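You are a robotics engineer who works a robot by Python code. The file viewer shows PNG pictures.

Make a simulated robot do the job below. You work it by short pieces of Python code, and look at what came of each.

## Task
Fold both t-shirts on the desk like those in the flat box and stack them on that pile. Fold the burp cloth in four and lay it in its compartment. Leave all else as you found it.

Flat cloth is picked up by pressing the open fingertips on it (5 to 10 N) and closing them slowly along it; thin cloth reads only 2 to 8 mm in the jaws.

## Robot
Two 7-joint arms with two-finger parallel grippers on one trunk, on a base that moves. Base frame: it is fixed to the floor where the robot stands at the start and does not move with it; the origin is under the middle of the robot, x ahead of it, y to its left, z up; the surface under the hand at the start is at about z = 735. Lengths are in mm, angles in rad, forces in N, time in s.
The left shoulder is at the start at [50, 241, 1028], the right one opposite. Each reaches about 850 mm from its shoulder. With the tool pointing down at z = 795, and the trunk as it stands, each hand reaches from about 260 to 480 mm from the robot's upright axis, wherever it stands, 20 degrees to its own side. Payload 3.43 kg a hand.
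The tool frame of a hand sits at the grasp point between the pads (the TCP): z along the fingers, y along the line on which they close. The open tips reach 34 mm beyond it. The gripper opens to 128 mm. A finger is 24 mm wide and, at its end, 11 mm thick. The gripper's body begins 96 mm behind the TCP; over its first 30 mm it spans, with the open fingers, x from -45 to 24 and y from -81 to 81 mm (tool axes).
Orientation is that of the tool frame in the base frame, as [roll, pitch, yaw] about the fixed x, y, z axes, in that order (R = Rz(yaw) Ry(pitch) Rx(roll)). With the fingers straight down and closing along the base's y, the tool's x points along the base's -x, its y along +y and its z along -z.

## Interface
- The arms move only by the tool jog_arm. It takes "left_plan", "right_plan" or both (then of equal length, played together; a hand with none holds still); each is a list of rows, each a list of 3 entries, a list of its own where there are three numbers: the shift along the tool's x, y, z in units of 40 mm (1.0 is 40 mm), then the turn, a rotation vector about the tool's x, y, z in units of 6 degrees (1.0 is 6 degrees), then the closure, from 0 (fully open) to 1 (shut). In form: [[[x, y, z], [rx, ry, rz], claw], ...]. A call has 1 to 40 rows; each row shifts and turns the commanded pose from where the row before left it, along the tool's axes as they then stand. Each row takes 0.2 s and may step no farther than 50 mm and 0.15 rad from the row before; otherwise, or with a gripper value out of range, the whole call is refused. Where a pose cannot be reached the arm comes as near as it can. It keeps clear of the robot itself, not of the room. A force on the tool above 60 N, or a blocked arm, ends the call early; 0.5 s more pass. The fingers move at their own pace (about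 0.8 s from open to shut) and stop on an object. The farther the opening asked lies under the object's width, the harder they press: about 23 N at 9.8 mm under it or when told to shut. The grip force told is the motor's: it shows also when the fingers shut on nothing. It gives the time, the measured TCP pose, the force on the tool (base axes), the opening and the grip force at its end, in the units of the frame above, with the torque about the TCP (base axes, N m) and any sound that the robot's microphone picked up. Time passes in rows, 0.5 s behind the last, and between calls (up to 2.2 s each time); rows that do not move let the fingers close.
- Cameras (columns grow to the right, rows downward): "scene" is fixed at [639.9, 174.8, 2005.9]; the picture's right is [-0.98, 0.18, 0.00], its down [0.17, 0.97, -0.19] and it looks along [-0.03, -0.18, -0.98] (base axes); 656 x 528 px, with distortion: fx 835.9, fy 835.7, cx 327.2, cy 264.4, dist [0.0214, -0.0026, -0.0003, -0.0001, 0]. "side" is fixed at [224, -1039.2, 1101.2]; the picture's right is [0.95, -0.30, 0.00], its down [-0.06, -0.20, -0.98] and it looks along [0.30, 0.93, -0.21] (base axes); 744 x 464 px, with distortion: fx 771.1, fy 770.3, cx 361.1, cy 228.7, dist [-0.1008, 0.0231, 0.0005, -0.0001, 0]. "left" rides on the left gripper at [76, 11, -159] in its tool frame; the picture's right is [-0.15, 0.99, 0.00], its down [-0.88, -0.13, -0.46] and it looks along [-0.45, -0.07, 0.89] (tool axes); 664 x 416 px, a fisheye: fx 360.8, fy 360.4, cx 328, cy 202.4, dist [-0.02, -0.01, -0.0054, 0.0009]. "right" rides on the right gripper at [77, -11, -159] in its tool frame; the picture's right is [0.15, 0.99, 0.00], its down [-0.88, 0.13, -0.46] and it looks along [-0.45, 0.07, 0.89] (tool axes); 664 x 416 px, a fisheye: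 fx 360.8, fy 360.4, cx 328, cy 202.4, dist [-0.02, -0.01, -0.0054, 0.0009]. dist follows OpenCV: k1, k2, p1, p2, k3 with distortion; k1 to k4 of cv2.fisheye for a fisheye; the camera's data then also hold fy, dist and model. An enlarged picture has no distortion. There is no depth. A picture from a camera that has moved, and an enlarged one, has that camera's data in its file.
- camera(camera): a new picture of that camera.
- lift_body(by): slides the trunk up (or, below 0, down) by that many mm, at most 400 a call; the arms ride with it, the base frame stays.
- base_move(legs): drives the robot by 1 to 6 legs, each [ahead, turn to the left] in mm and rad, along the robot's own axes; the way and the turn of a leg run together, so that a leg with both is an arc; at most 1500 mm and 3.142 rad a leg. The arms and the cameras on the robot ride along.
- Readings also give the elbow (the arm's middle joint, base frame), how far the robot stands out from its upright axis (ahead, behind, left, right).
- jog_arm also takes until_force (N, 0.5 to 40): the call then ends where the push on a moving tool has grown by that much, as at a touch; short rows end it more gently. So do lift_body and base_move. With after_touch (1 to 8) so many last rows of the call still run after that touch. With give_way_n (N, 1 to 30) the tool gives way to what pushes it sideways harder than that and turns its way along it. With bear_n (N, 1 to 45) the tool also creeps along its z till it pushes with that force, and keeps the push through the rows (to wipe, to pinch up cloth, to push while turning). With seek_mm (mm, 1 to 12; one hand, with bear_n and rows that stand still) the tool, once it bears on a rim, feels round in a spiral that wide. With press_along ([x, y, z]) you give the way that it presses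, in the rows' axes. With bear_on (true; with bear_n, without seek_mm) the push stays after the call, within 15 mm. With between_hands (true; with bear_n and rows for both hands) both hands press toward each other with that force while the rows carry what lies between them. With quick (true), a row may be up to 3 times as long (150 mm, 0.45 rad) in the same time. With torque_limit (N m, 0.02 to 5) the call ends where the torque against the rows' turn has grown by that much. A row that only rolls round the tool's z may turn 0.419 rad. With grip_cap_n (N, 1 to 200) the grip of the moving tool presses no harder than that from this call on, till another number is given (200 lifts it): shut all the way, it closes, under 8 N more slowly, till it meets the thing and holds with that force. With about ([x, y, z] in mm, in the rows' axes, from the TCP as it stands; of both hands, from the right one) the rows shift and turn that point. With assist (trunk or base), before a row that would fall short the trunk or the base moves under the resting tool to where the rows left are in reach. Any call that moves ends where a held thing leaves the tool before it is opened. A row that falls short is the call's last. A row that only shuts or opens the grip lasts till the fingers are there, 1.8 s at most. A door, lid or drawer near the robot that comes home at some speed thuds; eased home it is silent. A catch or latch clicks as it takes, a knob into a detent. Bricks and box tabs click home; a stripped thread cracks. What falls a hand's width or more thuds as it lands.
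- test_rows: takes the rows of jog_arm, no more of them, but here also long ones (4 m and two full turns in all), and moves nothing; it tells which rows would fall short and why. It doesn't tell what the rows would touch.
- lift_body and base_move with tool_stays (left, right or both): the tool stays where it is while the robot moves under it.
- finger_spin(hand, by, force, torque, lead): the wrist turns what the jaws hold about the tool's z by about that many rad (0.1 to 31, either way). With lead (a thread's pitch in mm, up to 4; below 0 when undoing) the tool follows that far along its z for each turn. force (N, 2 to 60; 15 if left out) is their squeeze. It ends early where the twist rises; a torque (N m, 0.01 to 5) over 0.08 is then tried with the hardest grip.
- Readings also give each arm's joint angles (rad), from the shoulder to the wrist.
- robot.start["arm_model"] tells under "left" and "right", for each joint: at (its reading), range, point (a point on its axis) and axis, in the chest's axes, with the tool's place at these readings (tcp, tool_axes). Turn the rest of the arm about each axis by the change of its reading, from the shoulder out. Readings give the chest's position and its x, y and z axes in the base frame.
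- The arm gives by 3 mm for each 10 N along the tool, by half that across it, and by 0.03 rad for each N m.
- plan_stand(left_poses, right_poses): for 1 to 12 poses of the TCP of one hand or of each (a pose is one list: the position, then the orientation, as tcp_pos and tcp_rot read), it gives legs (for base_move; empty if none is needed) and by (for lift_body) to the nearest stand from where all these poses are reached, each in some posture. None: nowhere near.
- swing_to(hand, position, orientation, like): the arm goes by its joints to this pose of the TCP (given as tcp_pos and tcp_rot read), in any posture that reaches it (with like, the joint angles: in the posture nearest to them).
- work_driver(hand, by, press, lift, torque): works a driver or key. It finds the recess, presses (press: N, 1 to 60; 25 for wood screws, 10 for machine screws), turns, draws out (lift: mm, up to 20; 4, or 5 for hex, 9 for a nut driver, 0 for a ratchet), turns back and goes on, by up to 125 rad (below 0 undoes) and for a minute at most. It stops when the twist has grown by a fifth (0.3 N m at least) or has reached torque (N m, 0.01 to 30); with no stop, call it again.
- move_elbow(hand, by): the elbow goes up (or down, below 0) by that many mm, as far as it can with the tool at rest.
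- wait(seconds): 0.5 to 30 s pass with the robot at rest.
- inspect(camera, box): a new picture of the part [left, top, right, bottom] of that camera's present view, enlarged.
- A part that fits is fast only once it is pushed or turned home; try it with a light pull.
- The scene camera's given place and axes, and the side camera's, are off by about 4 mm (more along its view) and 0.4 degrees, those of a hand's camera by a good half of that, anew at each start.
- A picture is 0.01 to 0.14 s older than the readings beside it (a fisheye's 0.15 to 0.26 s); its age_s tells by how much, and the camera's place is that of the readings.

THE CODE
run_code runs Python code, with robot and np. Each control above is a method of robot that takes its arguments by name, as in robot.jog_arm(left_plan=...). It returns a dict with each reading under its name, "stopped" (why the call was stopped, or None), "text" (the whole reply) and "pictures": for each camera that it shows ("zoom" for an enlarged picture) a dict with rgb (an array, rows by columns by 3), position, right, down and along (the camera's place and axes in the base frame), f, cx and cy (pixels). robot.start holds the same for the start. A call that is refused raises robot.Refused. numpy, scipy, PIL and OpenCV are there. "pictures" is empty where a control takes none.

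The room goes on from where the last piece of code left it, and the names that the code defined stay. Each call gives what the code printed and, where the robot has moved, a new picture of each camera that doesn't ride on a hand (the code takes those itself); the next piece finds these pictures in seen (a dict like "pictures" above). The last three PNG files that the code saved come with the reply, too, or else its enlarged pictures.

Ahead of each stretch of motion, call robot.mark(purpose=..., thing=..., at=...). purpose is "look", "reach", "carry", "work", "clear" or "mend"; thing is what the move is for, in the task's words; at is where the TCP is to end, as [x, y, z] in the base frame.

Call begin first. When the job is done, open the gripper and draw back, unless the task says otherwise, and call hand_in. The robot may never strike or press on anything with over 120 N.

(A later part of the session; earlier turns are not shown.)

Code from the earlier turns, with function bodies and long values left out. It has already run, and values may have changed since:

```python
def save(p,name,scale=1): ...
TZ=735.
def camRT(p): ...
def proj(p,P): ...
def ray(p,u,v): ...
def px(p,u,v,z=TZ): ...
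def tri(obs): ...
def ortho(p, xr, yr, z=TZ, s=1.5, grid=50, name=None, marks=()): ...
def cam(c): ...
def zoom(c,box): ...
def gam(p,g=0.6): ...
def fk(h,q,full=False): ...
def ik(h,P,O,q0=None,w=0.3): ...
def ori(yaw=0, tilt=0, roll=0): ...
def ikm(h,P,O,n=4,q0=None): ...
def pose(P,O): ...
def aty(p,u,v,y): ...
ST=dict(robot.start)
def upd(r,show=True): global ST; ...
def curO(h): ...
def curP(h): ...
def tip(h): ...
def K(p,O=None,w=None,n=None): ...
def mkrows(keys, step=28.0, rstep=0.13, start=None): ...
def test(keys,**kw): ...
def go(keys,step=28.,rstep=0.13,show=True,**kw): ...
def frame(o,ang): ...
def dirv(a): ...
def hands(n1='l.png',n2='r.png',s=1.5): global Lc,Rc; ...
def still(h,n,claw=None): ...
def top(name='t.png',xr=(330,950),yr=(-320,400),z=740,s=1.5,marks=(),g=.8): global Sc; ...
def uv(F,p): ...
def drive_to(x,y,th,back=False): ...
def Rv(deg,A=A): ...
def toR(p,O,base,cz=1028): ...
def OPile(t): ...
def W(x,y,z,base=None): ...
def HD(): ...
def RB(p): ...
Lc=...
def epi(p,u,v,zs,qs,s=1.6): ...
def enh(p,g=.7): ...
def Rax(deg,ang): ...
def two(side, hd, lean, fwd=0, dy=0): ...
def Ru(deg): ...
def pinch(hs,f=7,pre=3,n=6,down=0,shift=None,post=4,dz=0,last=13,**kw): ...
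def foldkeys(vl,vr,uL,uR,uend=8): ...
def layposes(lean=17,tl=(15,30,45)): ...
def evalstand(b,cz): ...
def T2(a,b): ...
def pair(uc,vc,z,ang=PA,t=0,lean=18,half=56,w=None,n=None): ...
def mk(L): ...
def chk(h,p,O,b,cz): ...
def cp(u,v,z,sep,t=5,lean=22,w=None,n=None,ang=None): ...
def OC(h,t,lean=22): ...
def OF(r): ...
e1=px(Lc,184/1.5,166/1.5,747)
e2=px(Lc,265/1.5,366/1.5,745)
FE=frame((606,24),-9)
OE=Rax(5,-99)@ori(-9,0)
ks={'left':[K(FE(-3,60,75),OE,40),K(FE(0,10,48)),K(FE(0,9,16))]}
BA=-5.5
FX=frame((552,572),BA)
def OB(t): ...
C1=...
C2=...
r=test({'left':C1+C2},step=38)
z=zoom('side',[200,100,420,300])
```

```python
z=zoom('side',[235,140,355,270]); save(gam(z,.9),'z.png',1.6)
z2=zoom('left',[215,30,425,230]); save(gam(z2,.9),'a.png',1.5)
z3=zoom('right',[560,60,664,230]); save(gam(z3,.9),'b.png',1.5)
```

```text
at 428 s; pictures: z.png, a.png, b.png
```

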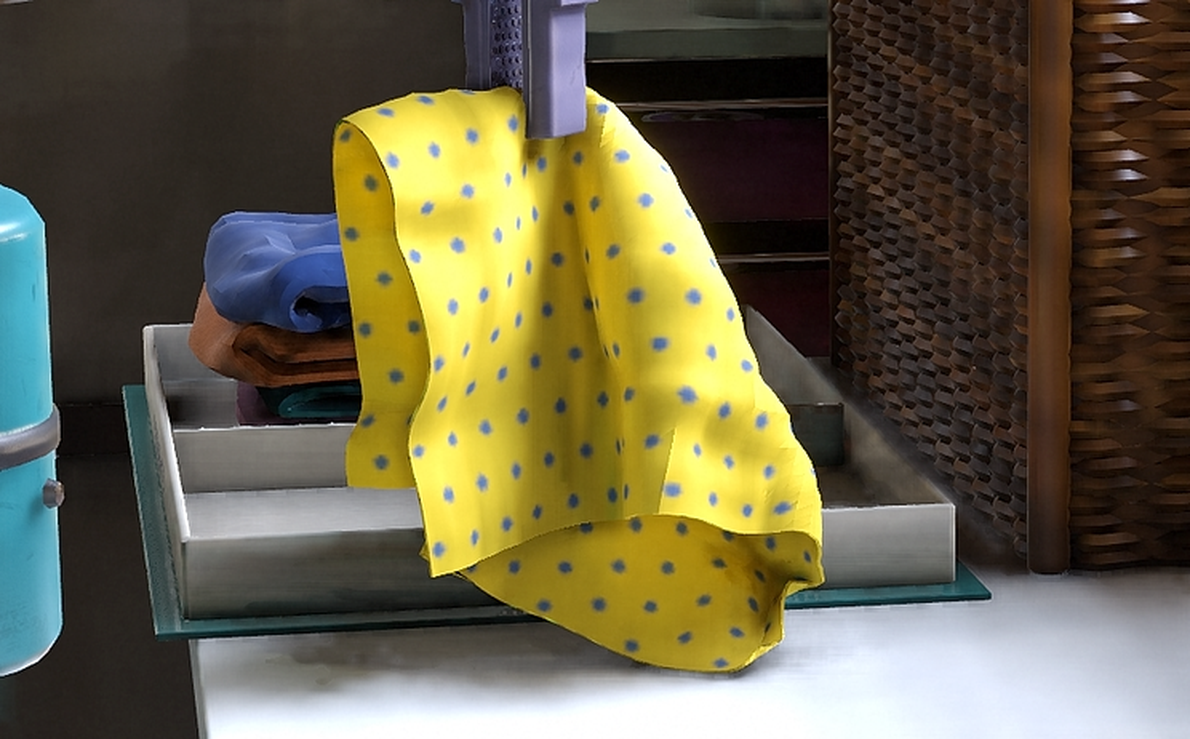

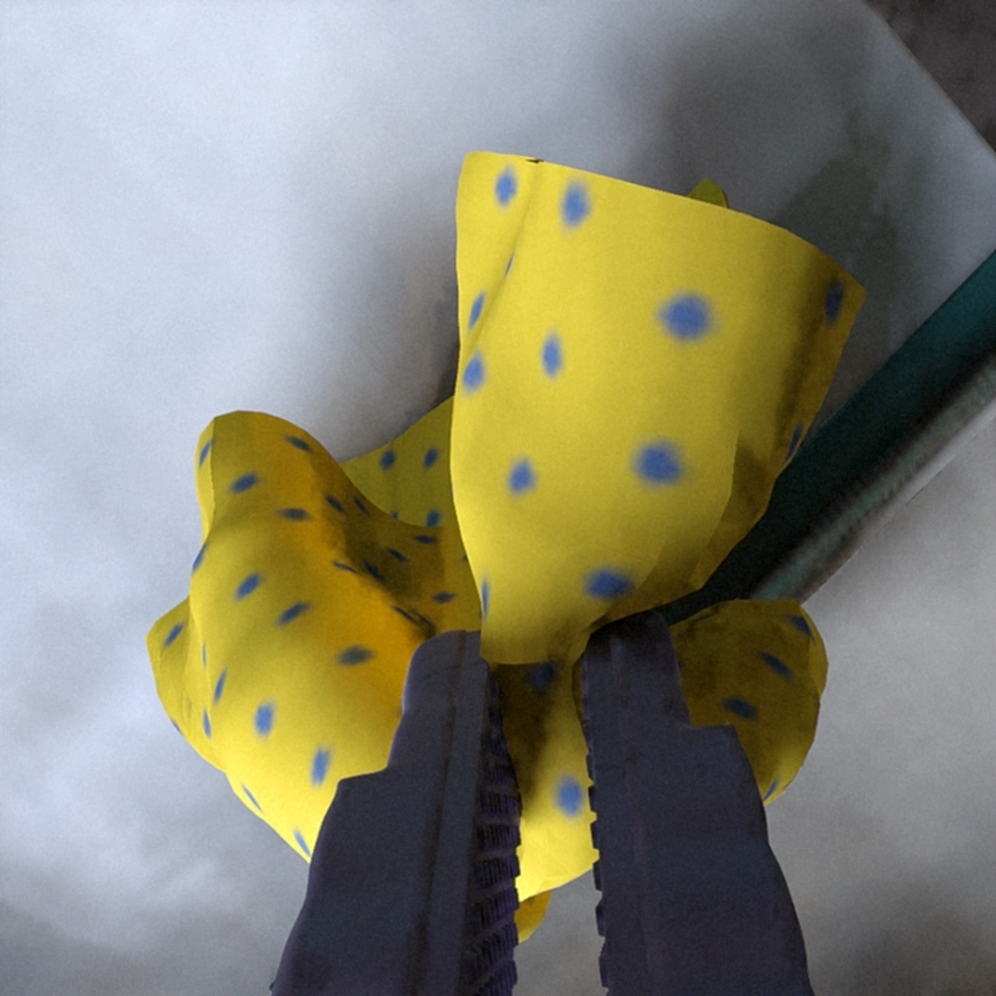

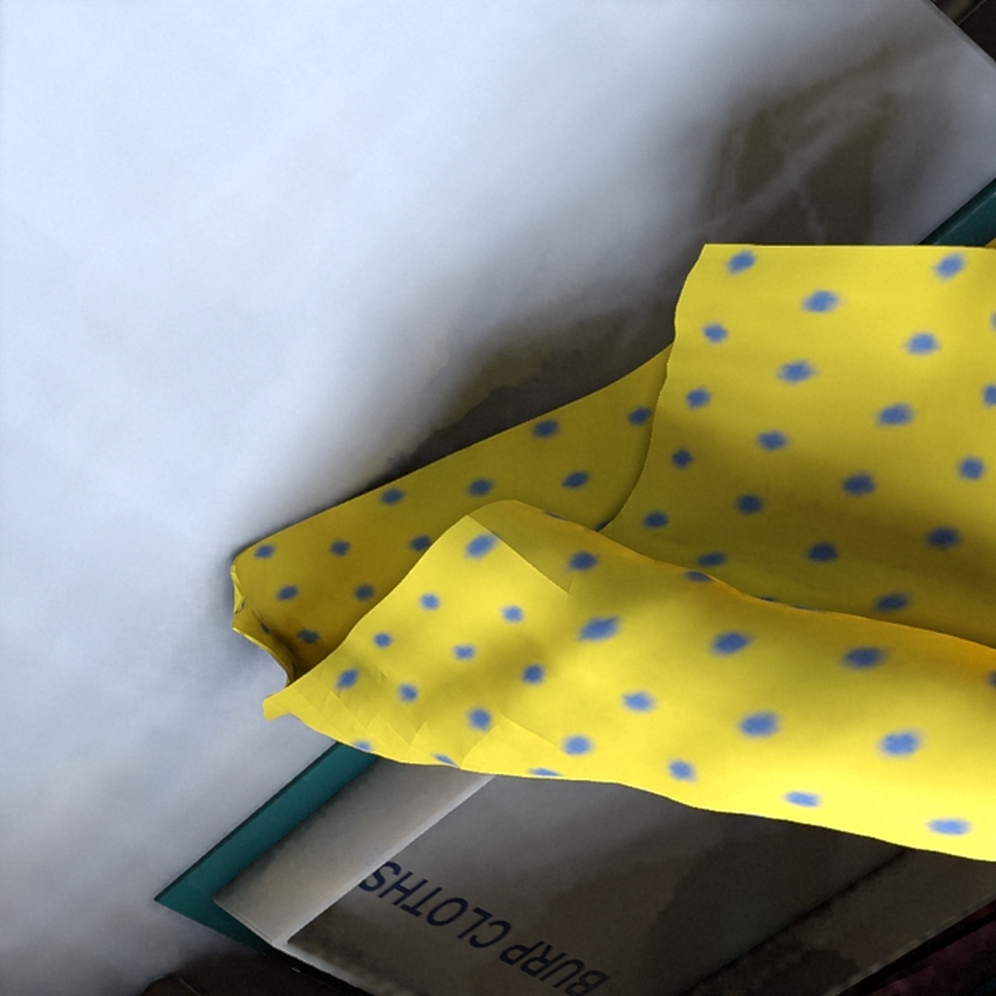

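```python
CA=-6; FC=frame((613,68),CA)
robot.mark(purpose='mend',thing='burp cloth, lay back on the desk to fold anew',at=list(map(float,FC(20,100,50))))
t=tip('left')
go({'left':[K(t+[10,-15,45],ori(30,0))]},show=False)
upd(robot.base_move(legs=[[0,float(np.radians(-25.5))]]))
print(uv(FC,tip('left')),uv(FC,tip('right')))
def OF(r,t=0): return Rax(-r,CA-90)@ori(CA,t)
ks={'left':[K(FC(15,40,225),OF(0)),K(FC(20,-30,200),OF(0)),K(FC(20,-30,150),OF(4)),K(FC(20,0,118),OF(12)),K(FC(20,45,80),OF(22)),K(FC(20,85,45),OF(32)),K(FC(20,102,32),OF(36))]}
r=test(ks,step=25)
if 'every row' in r['text']:
    go(ks,step=25); hands(); zs=zoom('scene',[230,210,460,480]); ortho(gam(zs,1.1),(470,760),(-110,260),737,2.6,25,'a.png')
    z=zoom('side',[310,200,490,350]); save(gam(z,.8),'z.png',1.2)
```

```text
t 431.0 stopped None base [171.9, 119.5, -0.102] chest [169.9, 116.4, 1081.1]
  left tip [611.5 208.4 961.2] rot [-3.136, 0.003, -3.067] F [1.5, -0.1, -1.4] w 11.0 gf 22.0 q [ 1.88  0.62 -1.48  1.76 -1.27  1.78 -1.77] el [513.0, 486.0, 1163.0]
  right tip [ 568.1 -199.3  925.7] rot [-3.14, 0.089, 2.89] F [-1.0, -0.5, -0.2] w 40.0 gf 0.0 q [ 1.63  1.   -1.27  1.95 -1.48  1.85 -2.04] el [347.0, -398.0, 1099.0]
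[-16.2 139.5] [ -16.7 -270.5]
19 rows: every row is in reach
t 435.3 stopped None base [171.9, 119.4, -0.102] chest [169.8, 116.0, 1081.5]
  left tip [643.8 167.6 767.1] rot [-2.515, 0.004, 3.04] F [0.2, 0.0, -2.6] w 10.8 gf 21.3 q [ 1.24  0.89 -1.43  1.74 -1.33  1.04 -2.44] el [469.0, 556.0, 1016.0]
  right tip [ 567.8 -200.   925.8] rot [3.142, 0.089, 2.889] F [-1.0, 0.3, 0.2] w 40.0 gf 0.0 q [ 1.63  1.   -1.27  1.95 -1.48  1.85 -2.04] el [347.0, -399.0, 1099.0]
   ["left joints allow a turn about the tool's z of: [0.524, -5.934]"]
at 436 s; pictures: scene, side, l.png, a.png, z.png
```

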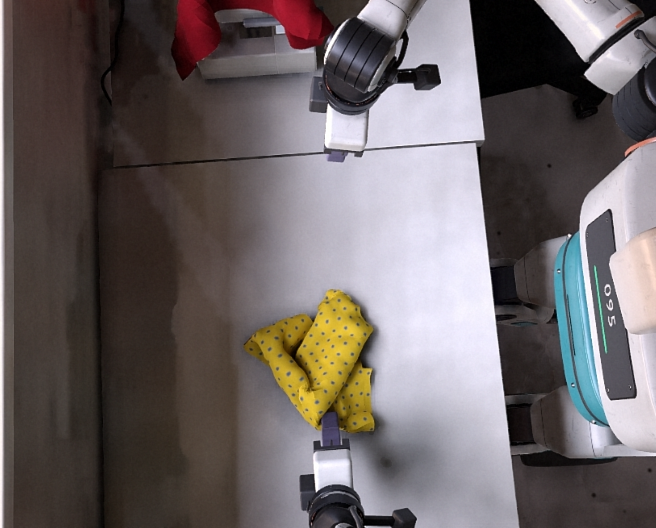

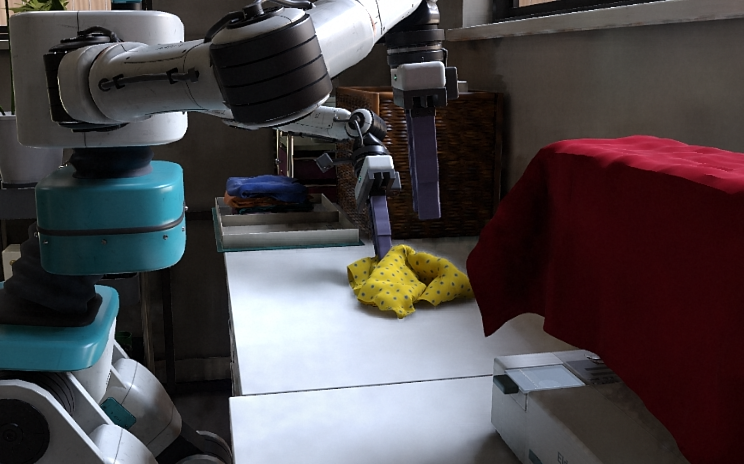

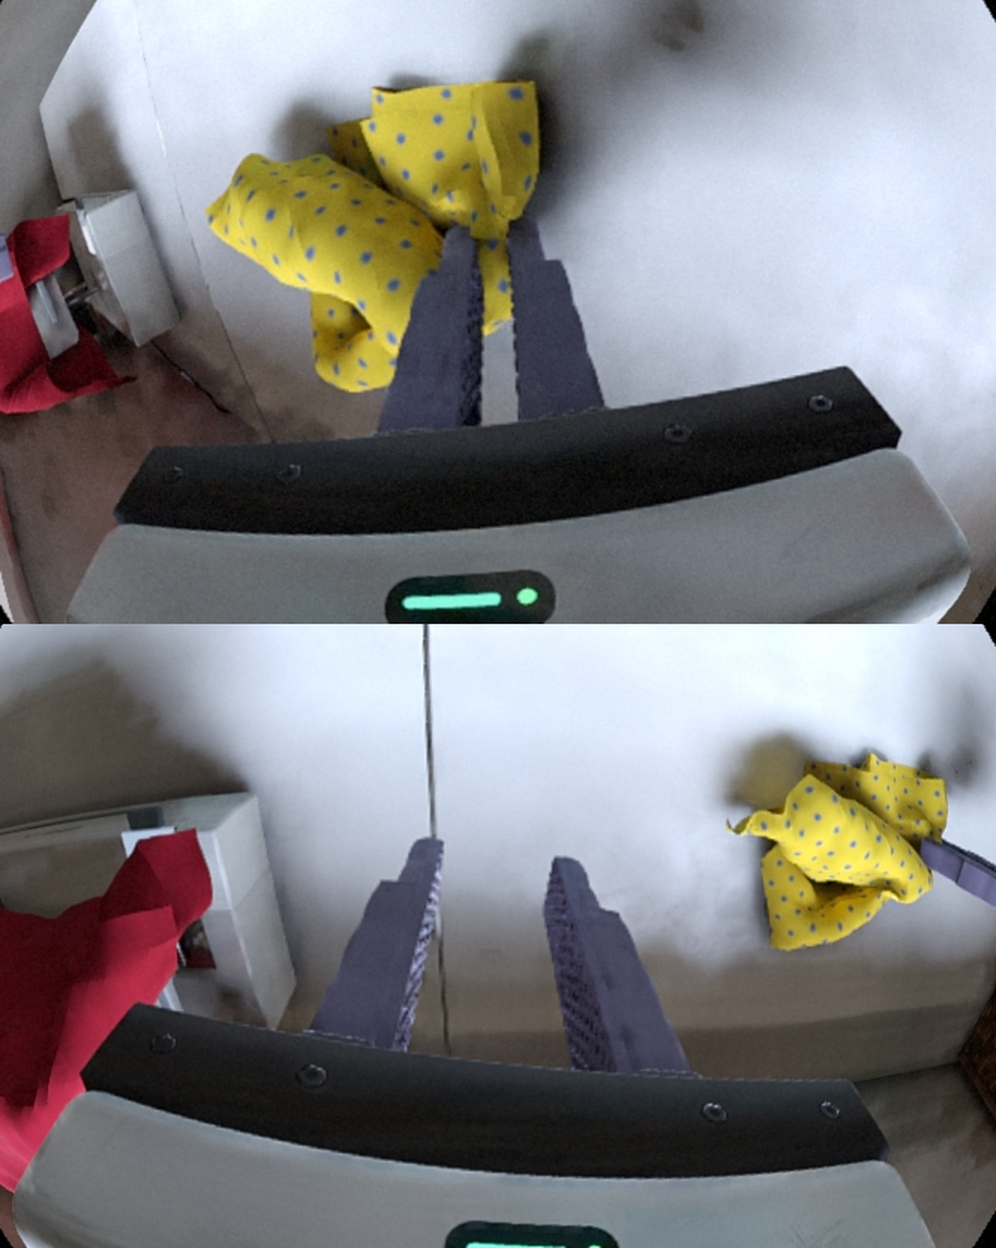

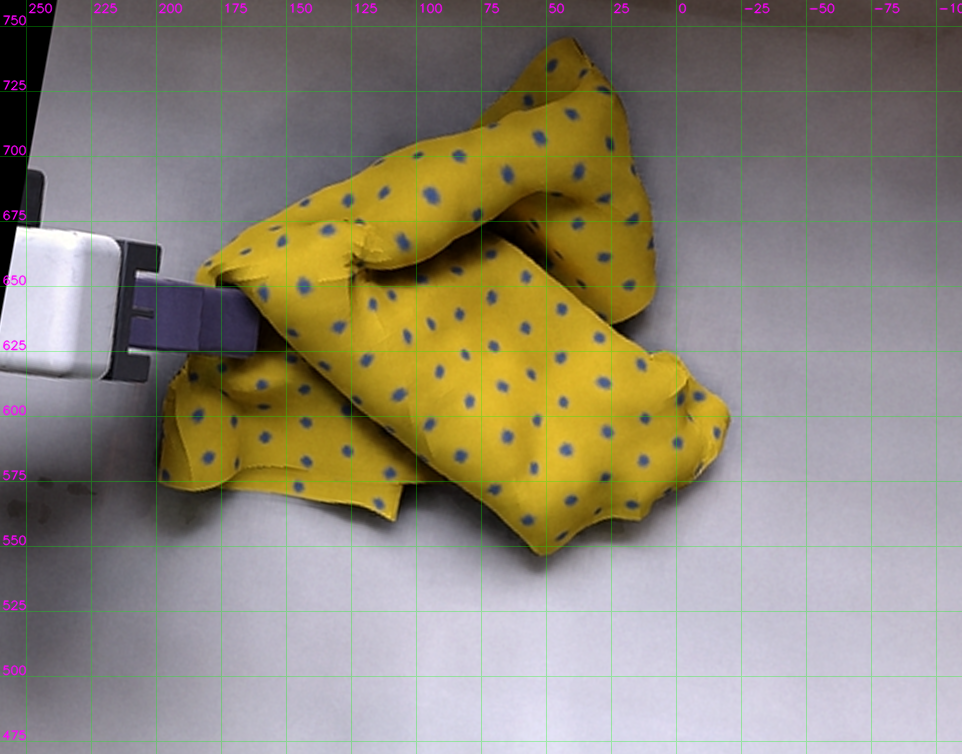

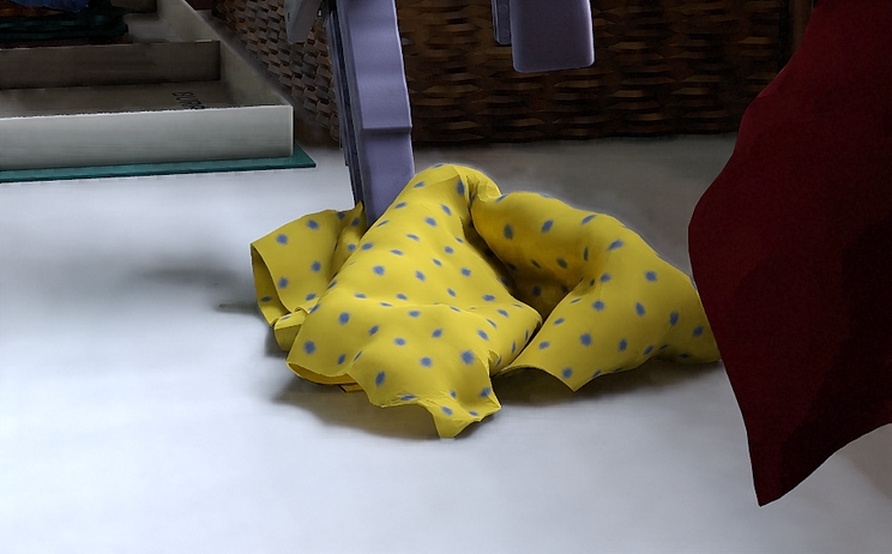

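```python
z1=zoom('scene',[235,280,385,440]); save(gam(z1,1.0),'a.png',1.8)
z2=zoom('right',[470,70,650,230]); save(gam(z2,1.0),'b.png',1.6)
z3=zoom('left',[125,35,375,275]); save(gam(z3,1.0),'c.png',1.6)
```

```text
at 436 s; pictures: a.png, b.png, c.png
```

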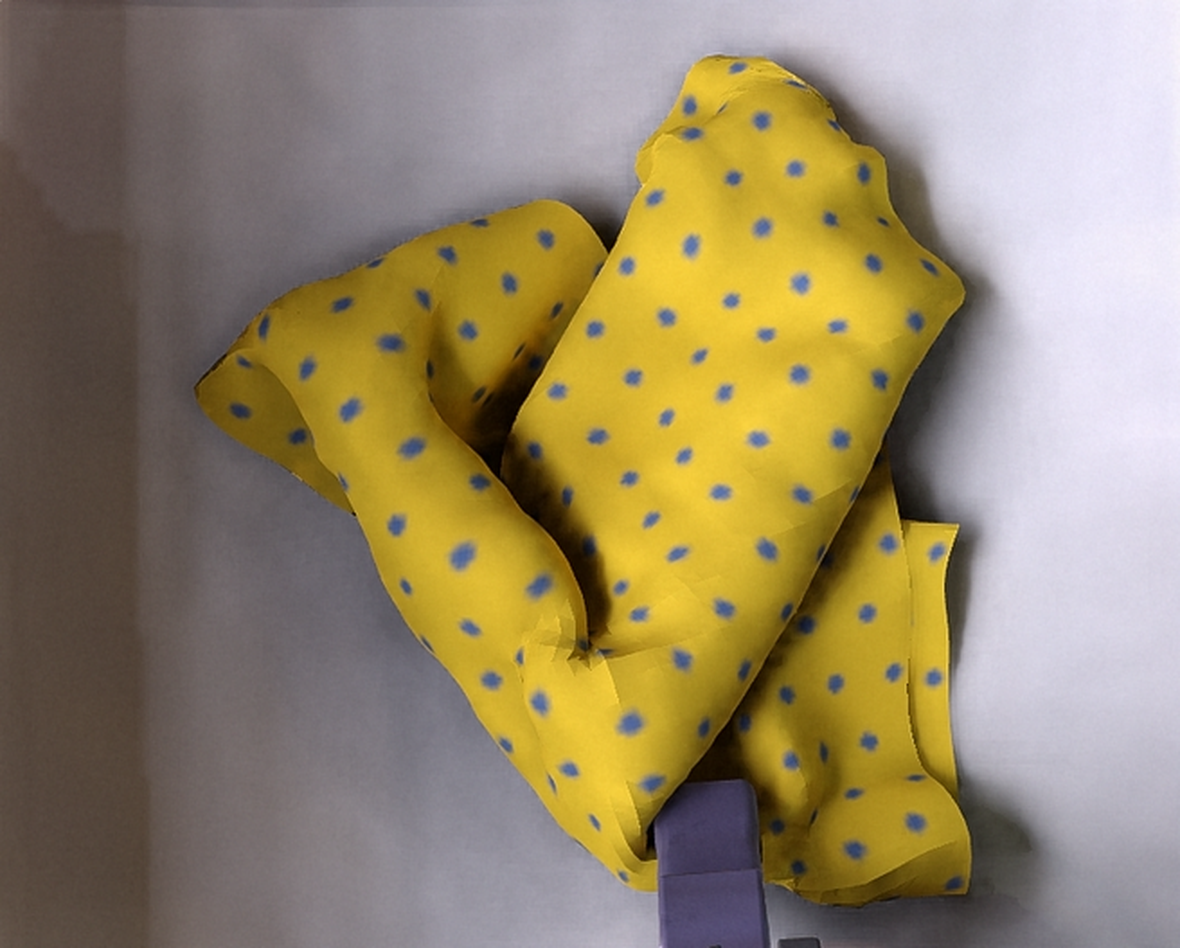

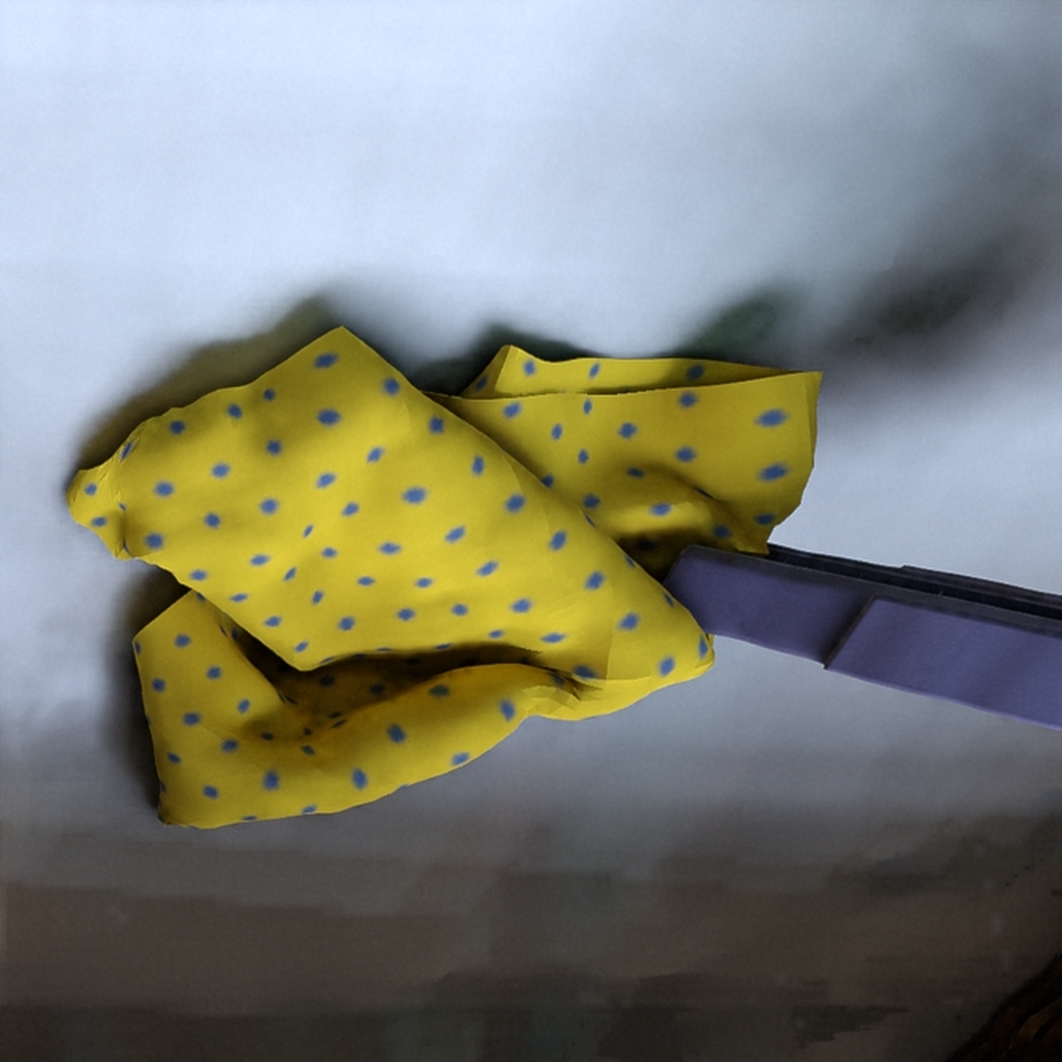

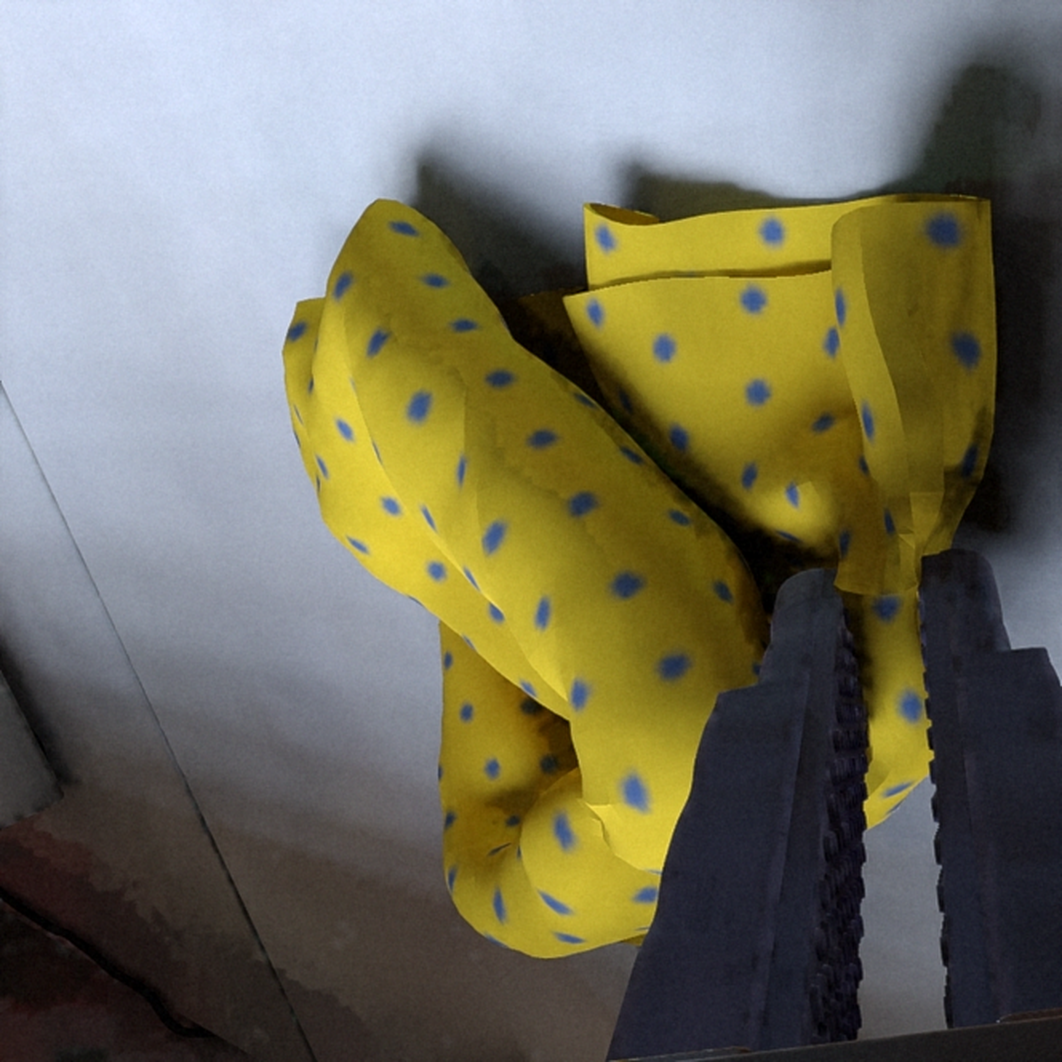

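```python
print(tri([(z2,68/1.6,490/1.6),(z,440/1.2,438/1.2)]), px(z2,68/1.6,490/1.6,740), px(z1,722/1.8,56/1.8,745))
print('A_r',tri([(z3,565/1.6,297/1.6),(z,345/1.2,385/1.2)]),px(z3,565/1.6,297/1.6,745))
FR=frame((603,-24),8)
ks={'right':[K(FR(-10,-45,90),ori(4,4),42),K(FR(-3,10,42),ori(8,2)),K(FR(-3,11,22))]}
r=test(ks,step=25)
if 'every row' in r['text']:
    robot.mark(purpose='mend',thing='free corner of the burp cloth',at=list(map(float,FR(-3,22,36))))
    go(ks,step=25); hands()
```

```text
(array([606.07801808, -21.79529659, 728.38838336]), [np.float64(0.8514463712866253), np.float64(0.8514463712866317)]) [601.24508641 -26.64713305 740.        ] [597.62996557 -19.4217258  745.        ]
A_r (array([587.53971553,  60.79922682, 725.22878337]), [np.float64(6.754718043132597), np.float64(6.754718043132501)]) [580.83430802  88.54480089 745.        ]
11 rows: every row is in reach
t 438.9 stopped None base [171.9, 119.4, -0.102] chest [169.7, 116.2, 1081.5]
  left tip [643.7 167.4 767.4] rot [-2.518, 0.004, 3.04] F [0.1, 0.1, -2.1] w 10.8 gf 21.2 q [ 1.24  0.89 -1.43  1.74 -1.33  1.04 -2.44] el [469.0, 556.0, 1016.0]
  right tip [598.2 -12.9 756.5] rot [-3.138, 0.033, -3.002] F [-1.3, 0.2, -0.2] w 40.0 gf 0.0 q [ 1.36  0.48 -1.49  1.78 -1.79  1.58 -2.1 ] el [457.1, -283.0, 1024.0]
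   ["right joints allow a turn about the tool's z of: [5.236, -0.873]"]
at 439 s; pictures: scene, side, l.png
```

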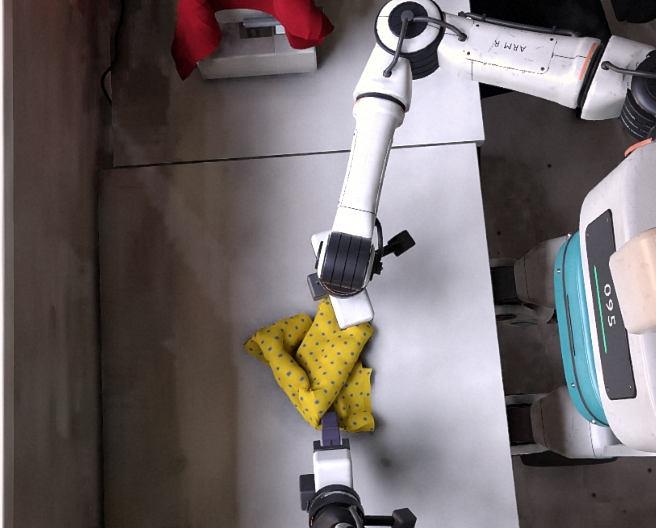

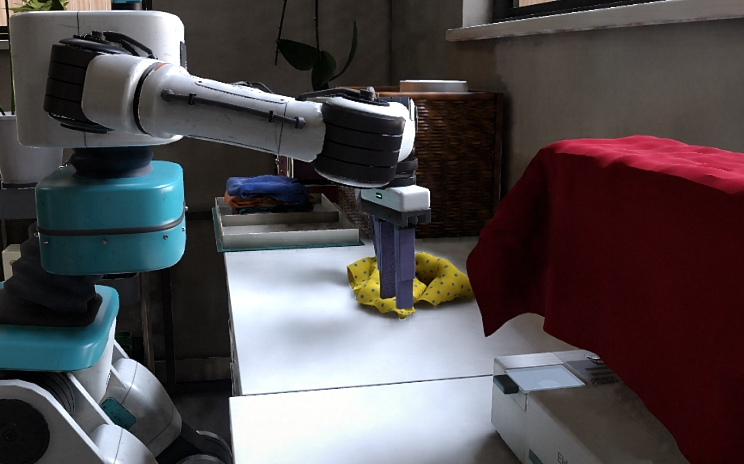

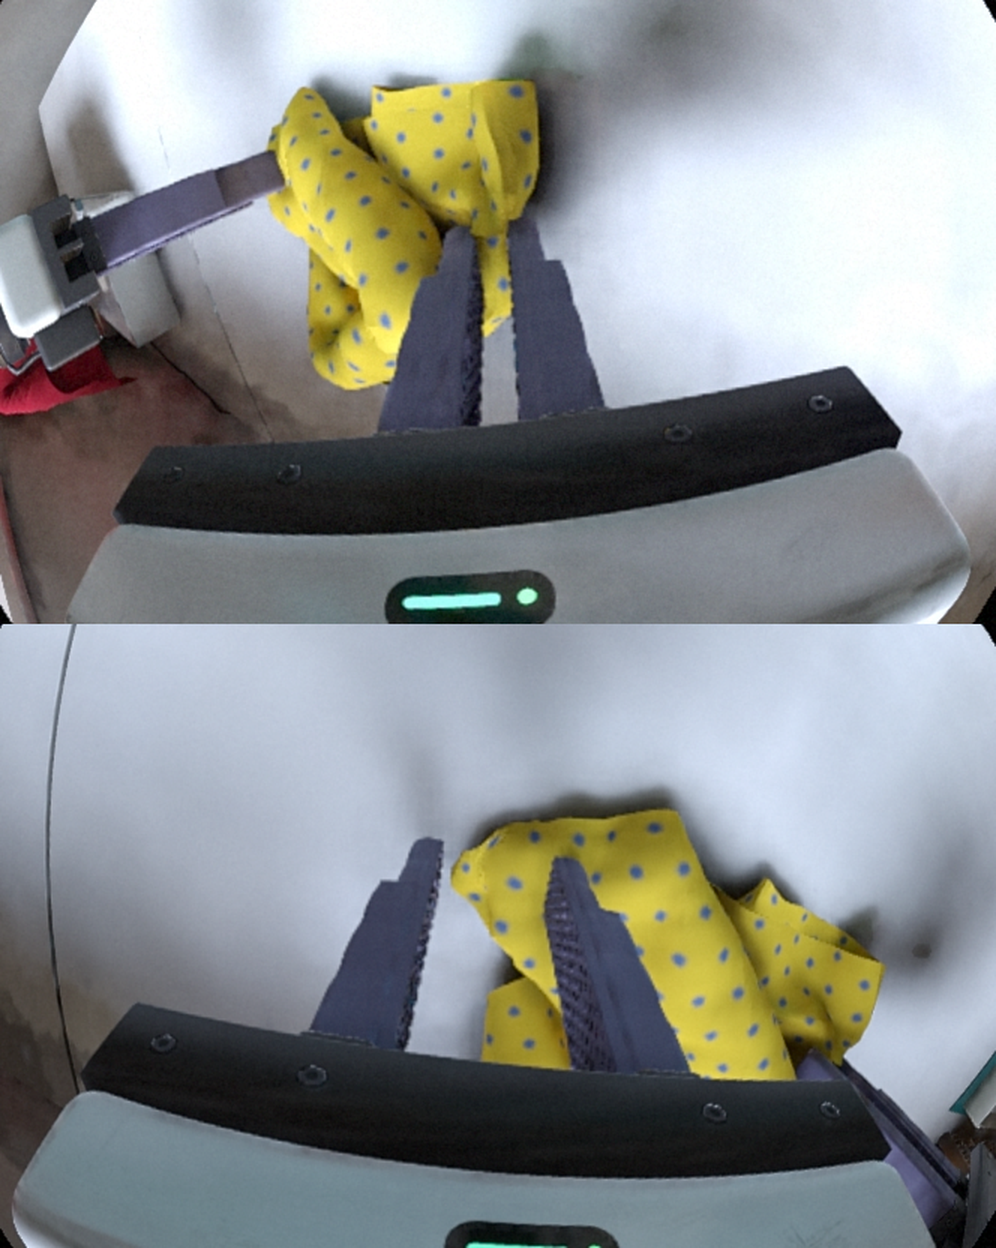

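```python
go({'right':[K(FR(-6,4,10))]},show=False)
pinch(['right'],f=7,down=5,shift={'right':13},n=4,last=18)
if ST['right_gripper_width']>1.2:
    ks={'right':[K([592,-25,TZ+45],ori(4,2)),K([580,-80,TZ+70],Rax(-8,CA+90)@ori(0,2))]}
    go(ks,step=18)
hands(); z1=zoom('scene',[235,250,405,440]); ortho(gam(z1,1.1),(470,760),(-110,260),737,2.6,25,'a.png')
```

```text
t 442.5 stopped None base [171.9, 119.4, -0.102] chest [169.5, 116.1, 1081.5]
  left tip [643.5 167.4 767.4] rot [-2.518, 0.004, 3.04] F [0.1, 0.6, -2.8] w 10.8 gf 21.5 q [ 1.24  0.89 -1.43  1.74 -1.33  1.04 -2.44] el [469.0, 556.0, 1016.0]
  right tip [596.   -8.2 737.1] rot [-3.138, 0.037, -3.006] F [-0.9, -2.6, 7.3] w 3.2 gf 16.6 q [ 1.33  0.47 -1.51  1.77 -1.83  1.55 -2.09] el [457.0, -280.0, 1014.0]
   ["right joints allow a turn about the tool's z of: [5.236, -0.873]"]
t 444.8 stopped None base [171.9, 119.4, -0.102] chest [169.8, 116.2, 1081.5]
  left tip [640.5 160.  768.4] rot [-2.499, 0.005, 3.026] F [-3.9, -12.3, -0.7] w 8.7 gf 22.2 q [ 1.23  0.88 -1.43  1.74 -1.32  1.03 -2.45] el [470.0, 554.0, 1014.0]
  right tip [580.7 -73.9 802.9] rot [2.981, 0.049, -3.136] F [2.5, 12.8, -1.9] w 3.2 gf 17.3 q [ 1.36  0.8  -1.35  1.95 -1.64  1.52 -2.13] el [395.0, -361.0, 1037.0]
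   ["right joints allow a turn about the tool's z of: [5.061, -0.873]"]
  !! right off by [ 0.7  6.1 -2.1]
at 445 s; pictures: scene, side, l.png, a.png
```

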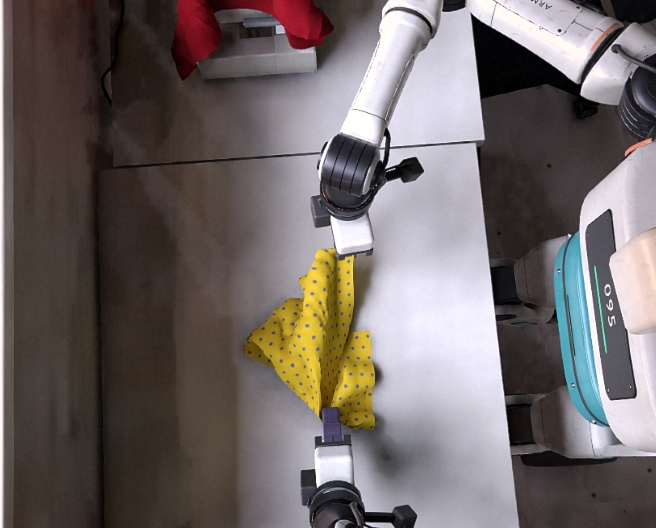

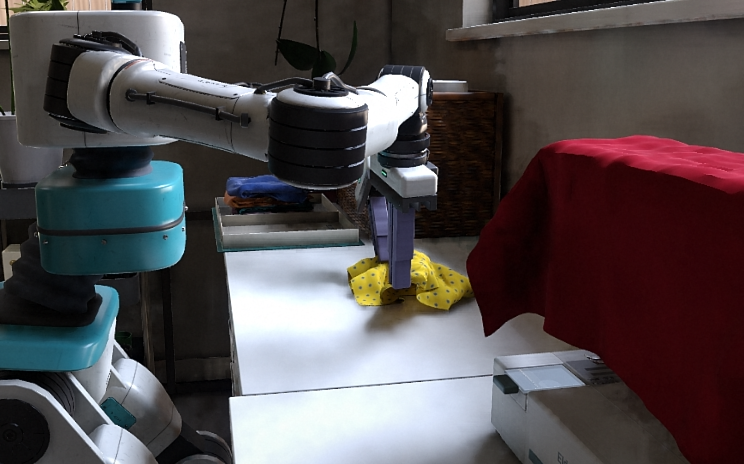

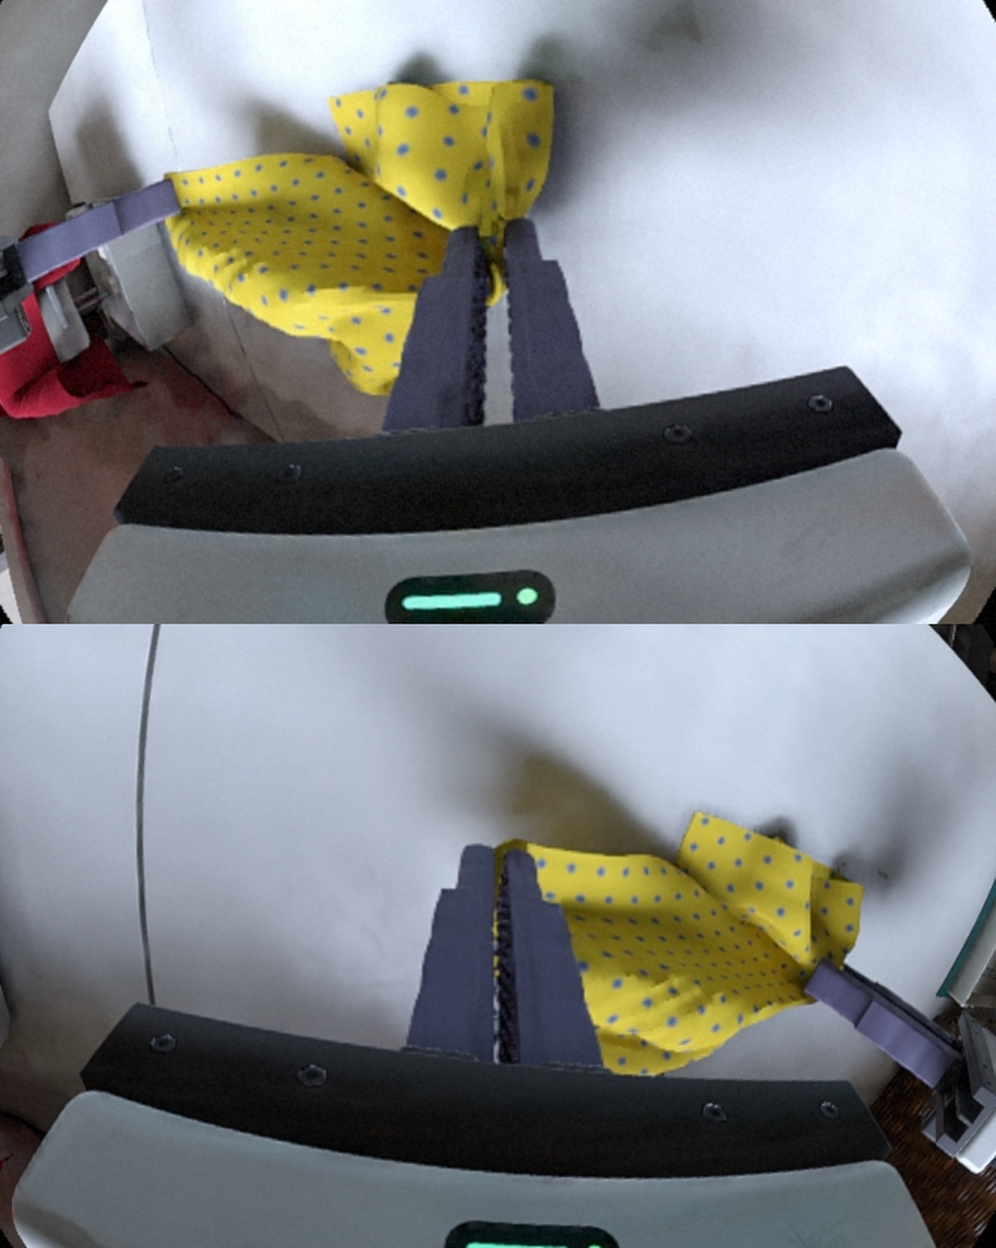

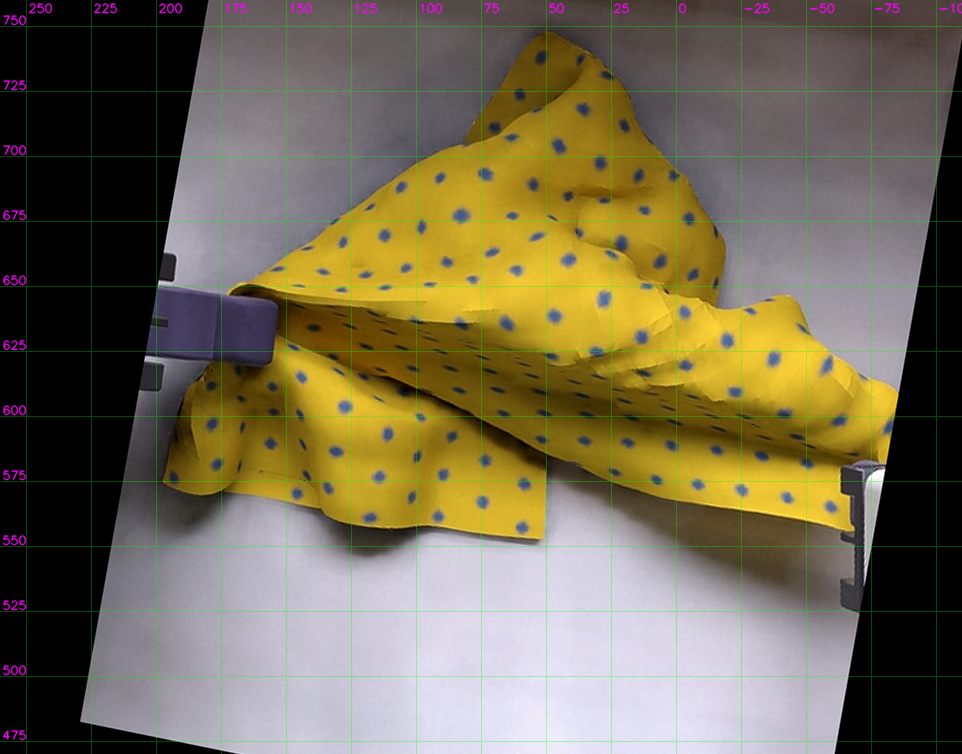

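```python
ORh=Rax(-20,CA+90)@ori(0,2)
tl=tip('left')
ks={'right':[K([625,-62,TZ+72],Rax(-14,CA+90)@ori(0,2)),K([660,-58,TZ+72],ORh),K([660,-58,TZ+72]),K([660,-58,TZ+72]),K([660,-58,TZ+72])],
    'left':[K(tl),K(tl),K(tl+[0,8,4],None,38,2),K(tl+[-15,15,60],Rax(-18,CA-90)@ori(20,0)),K([570,85,TZ+85],ori(86,0))]}
r=test(ks,step=22)
if 'every row' in r['text']:
    robot.mark(purpose='mend',thing='second corner of the burp cloth',at=[575,60,771])
    go(ks,step=22); hands()
```

```text
22 rows: every row is in reach
t 450.0 stopped None base [171.9, 119.4, -0.102] chest [169.8, 116.3, 1082.6]
  left tip [573.8  90.8 817.2] rot [-3.142, 0.016, -1.627] F [2.2, -0.2, -0.1] w 38.4 gf 0.1 q [ 1.62  0.29 -1.61  1.75 -1.53  1.55 -0.06] el [554.0, 386.0, 1096.0]
  right tip [659.5 -64.7 805.9] rot [2.817, 0.068, 3.114] F [-0.7, -0.3, -0.3] w 3.0 gf 16.8 q [ 1.32  0.72 -1.28  1.63 -1.57  1.42 -2.36] el [412.0, -343.0, 1027.0]
   ["left joints allow a turn about the tool's z of: [2.793, -3.665]", "right joints allow a turn about the tool's z of: [5.236, -0.524]"]
  !! right off by [-0.5 -6.7 -1.1]
  !! left off by [ 3.8  5.8 -2.8]
at 450 s; pictures: scene, side, l.png
```

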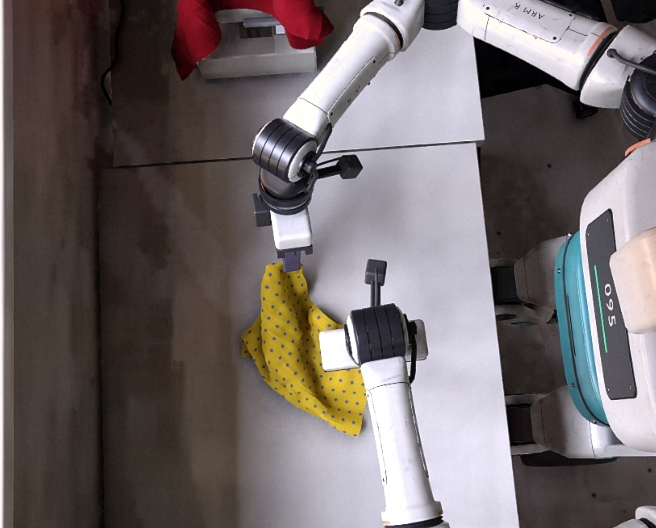

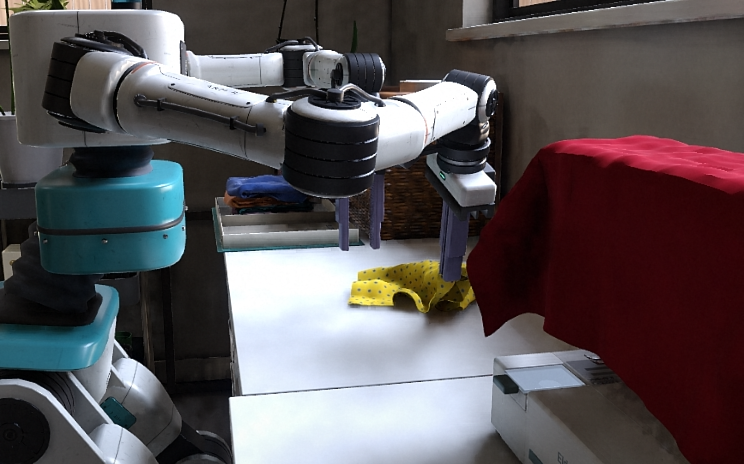

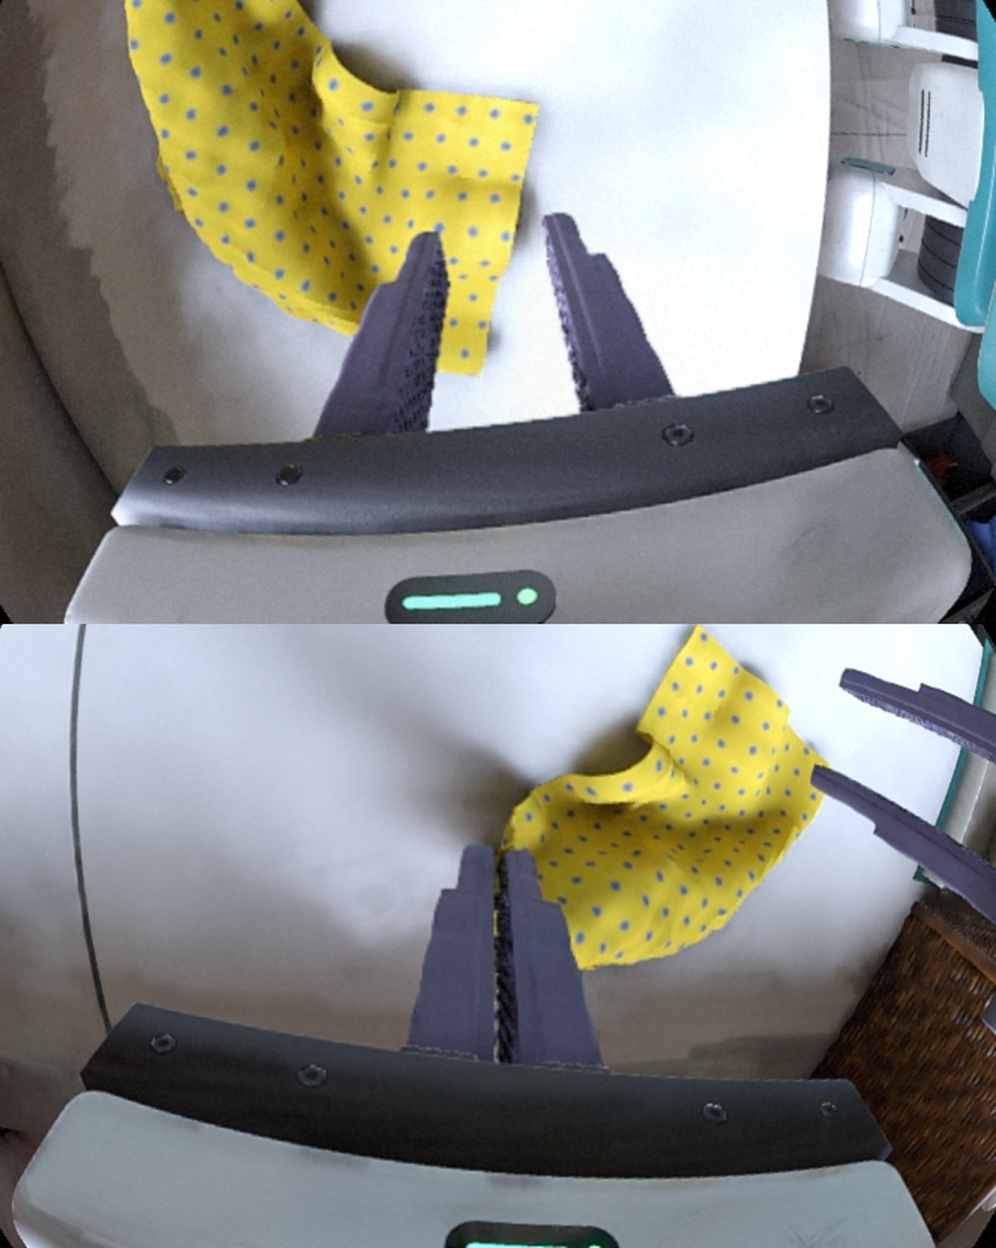

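```python
c=px(Lc,538/1.5,103/1.5,737); e=px(Lc,402/1.5,90/1.5,738); d=e-c; ang=np.degrees(np.arctan2(d[1],d[0])); print(c,e,ang)
yaw=ang+90; c[2]=TZ; FL=frame(c,yaw)
ks={'left':[K(FL(15,-8,40),ori(yaw,0),38),K(FL(14,-8,11))]}
r=test(ks,step=22)
if 'every row' in r['text']:
    go(ks,step=22,show=False); hands(); save(Lc,'a.png',1.5)
    pinch(['left'],f=7,down=7,shift={'left':-12},n=4,last=18)
    hands()
```

```text
[539.53146371  47.41292146 737.        ] [604.10332627  26.44099576 738.        ] -17.99298168026204
5 rows: every row is in reach
t 454.8 stopped None base [171.9, 119.4, -0.102] chest [169.2, 116.2, 1081.6]
  left tip [561.8  53.4 736.7] rot [-3.142, 0.0, -1.89] F [-1.6, 0.9, 5.4] w 2.3 gf 9.9 q [ 1.5   0.17 -1.72  1.66 -1.66  1.41 -0.28] el [555.0, 350.0, 1056.0]
  right tip [659.  -64.9 805.8] rot [2.817, 0.068, 3.112] F [-0.1, -0.5, -0.1] w 3.0 gf 17.2 q [ 1.32  0.72 -1.28  1.63 -1.57  1.42 -2.36] el [411.0, -343.0, 1026.0]
   ["left joints allow a turn about the tool's z of: [2.618, -3.316]"]
at 455 s; pictures: scene, side, a.png, l.png
```

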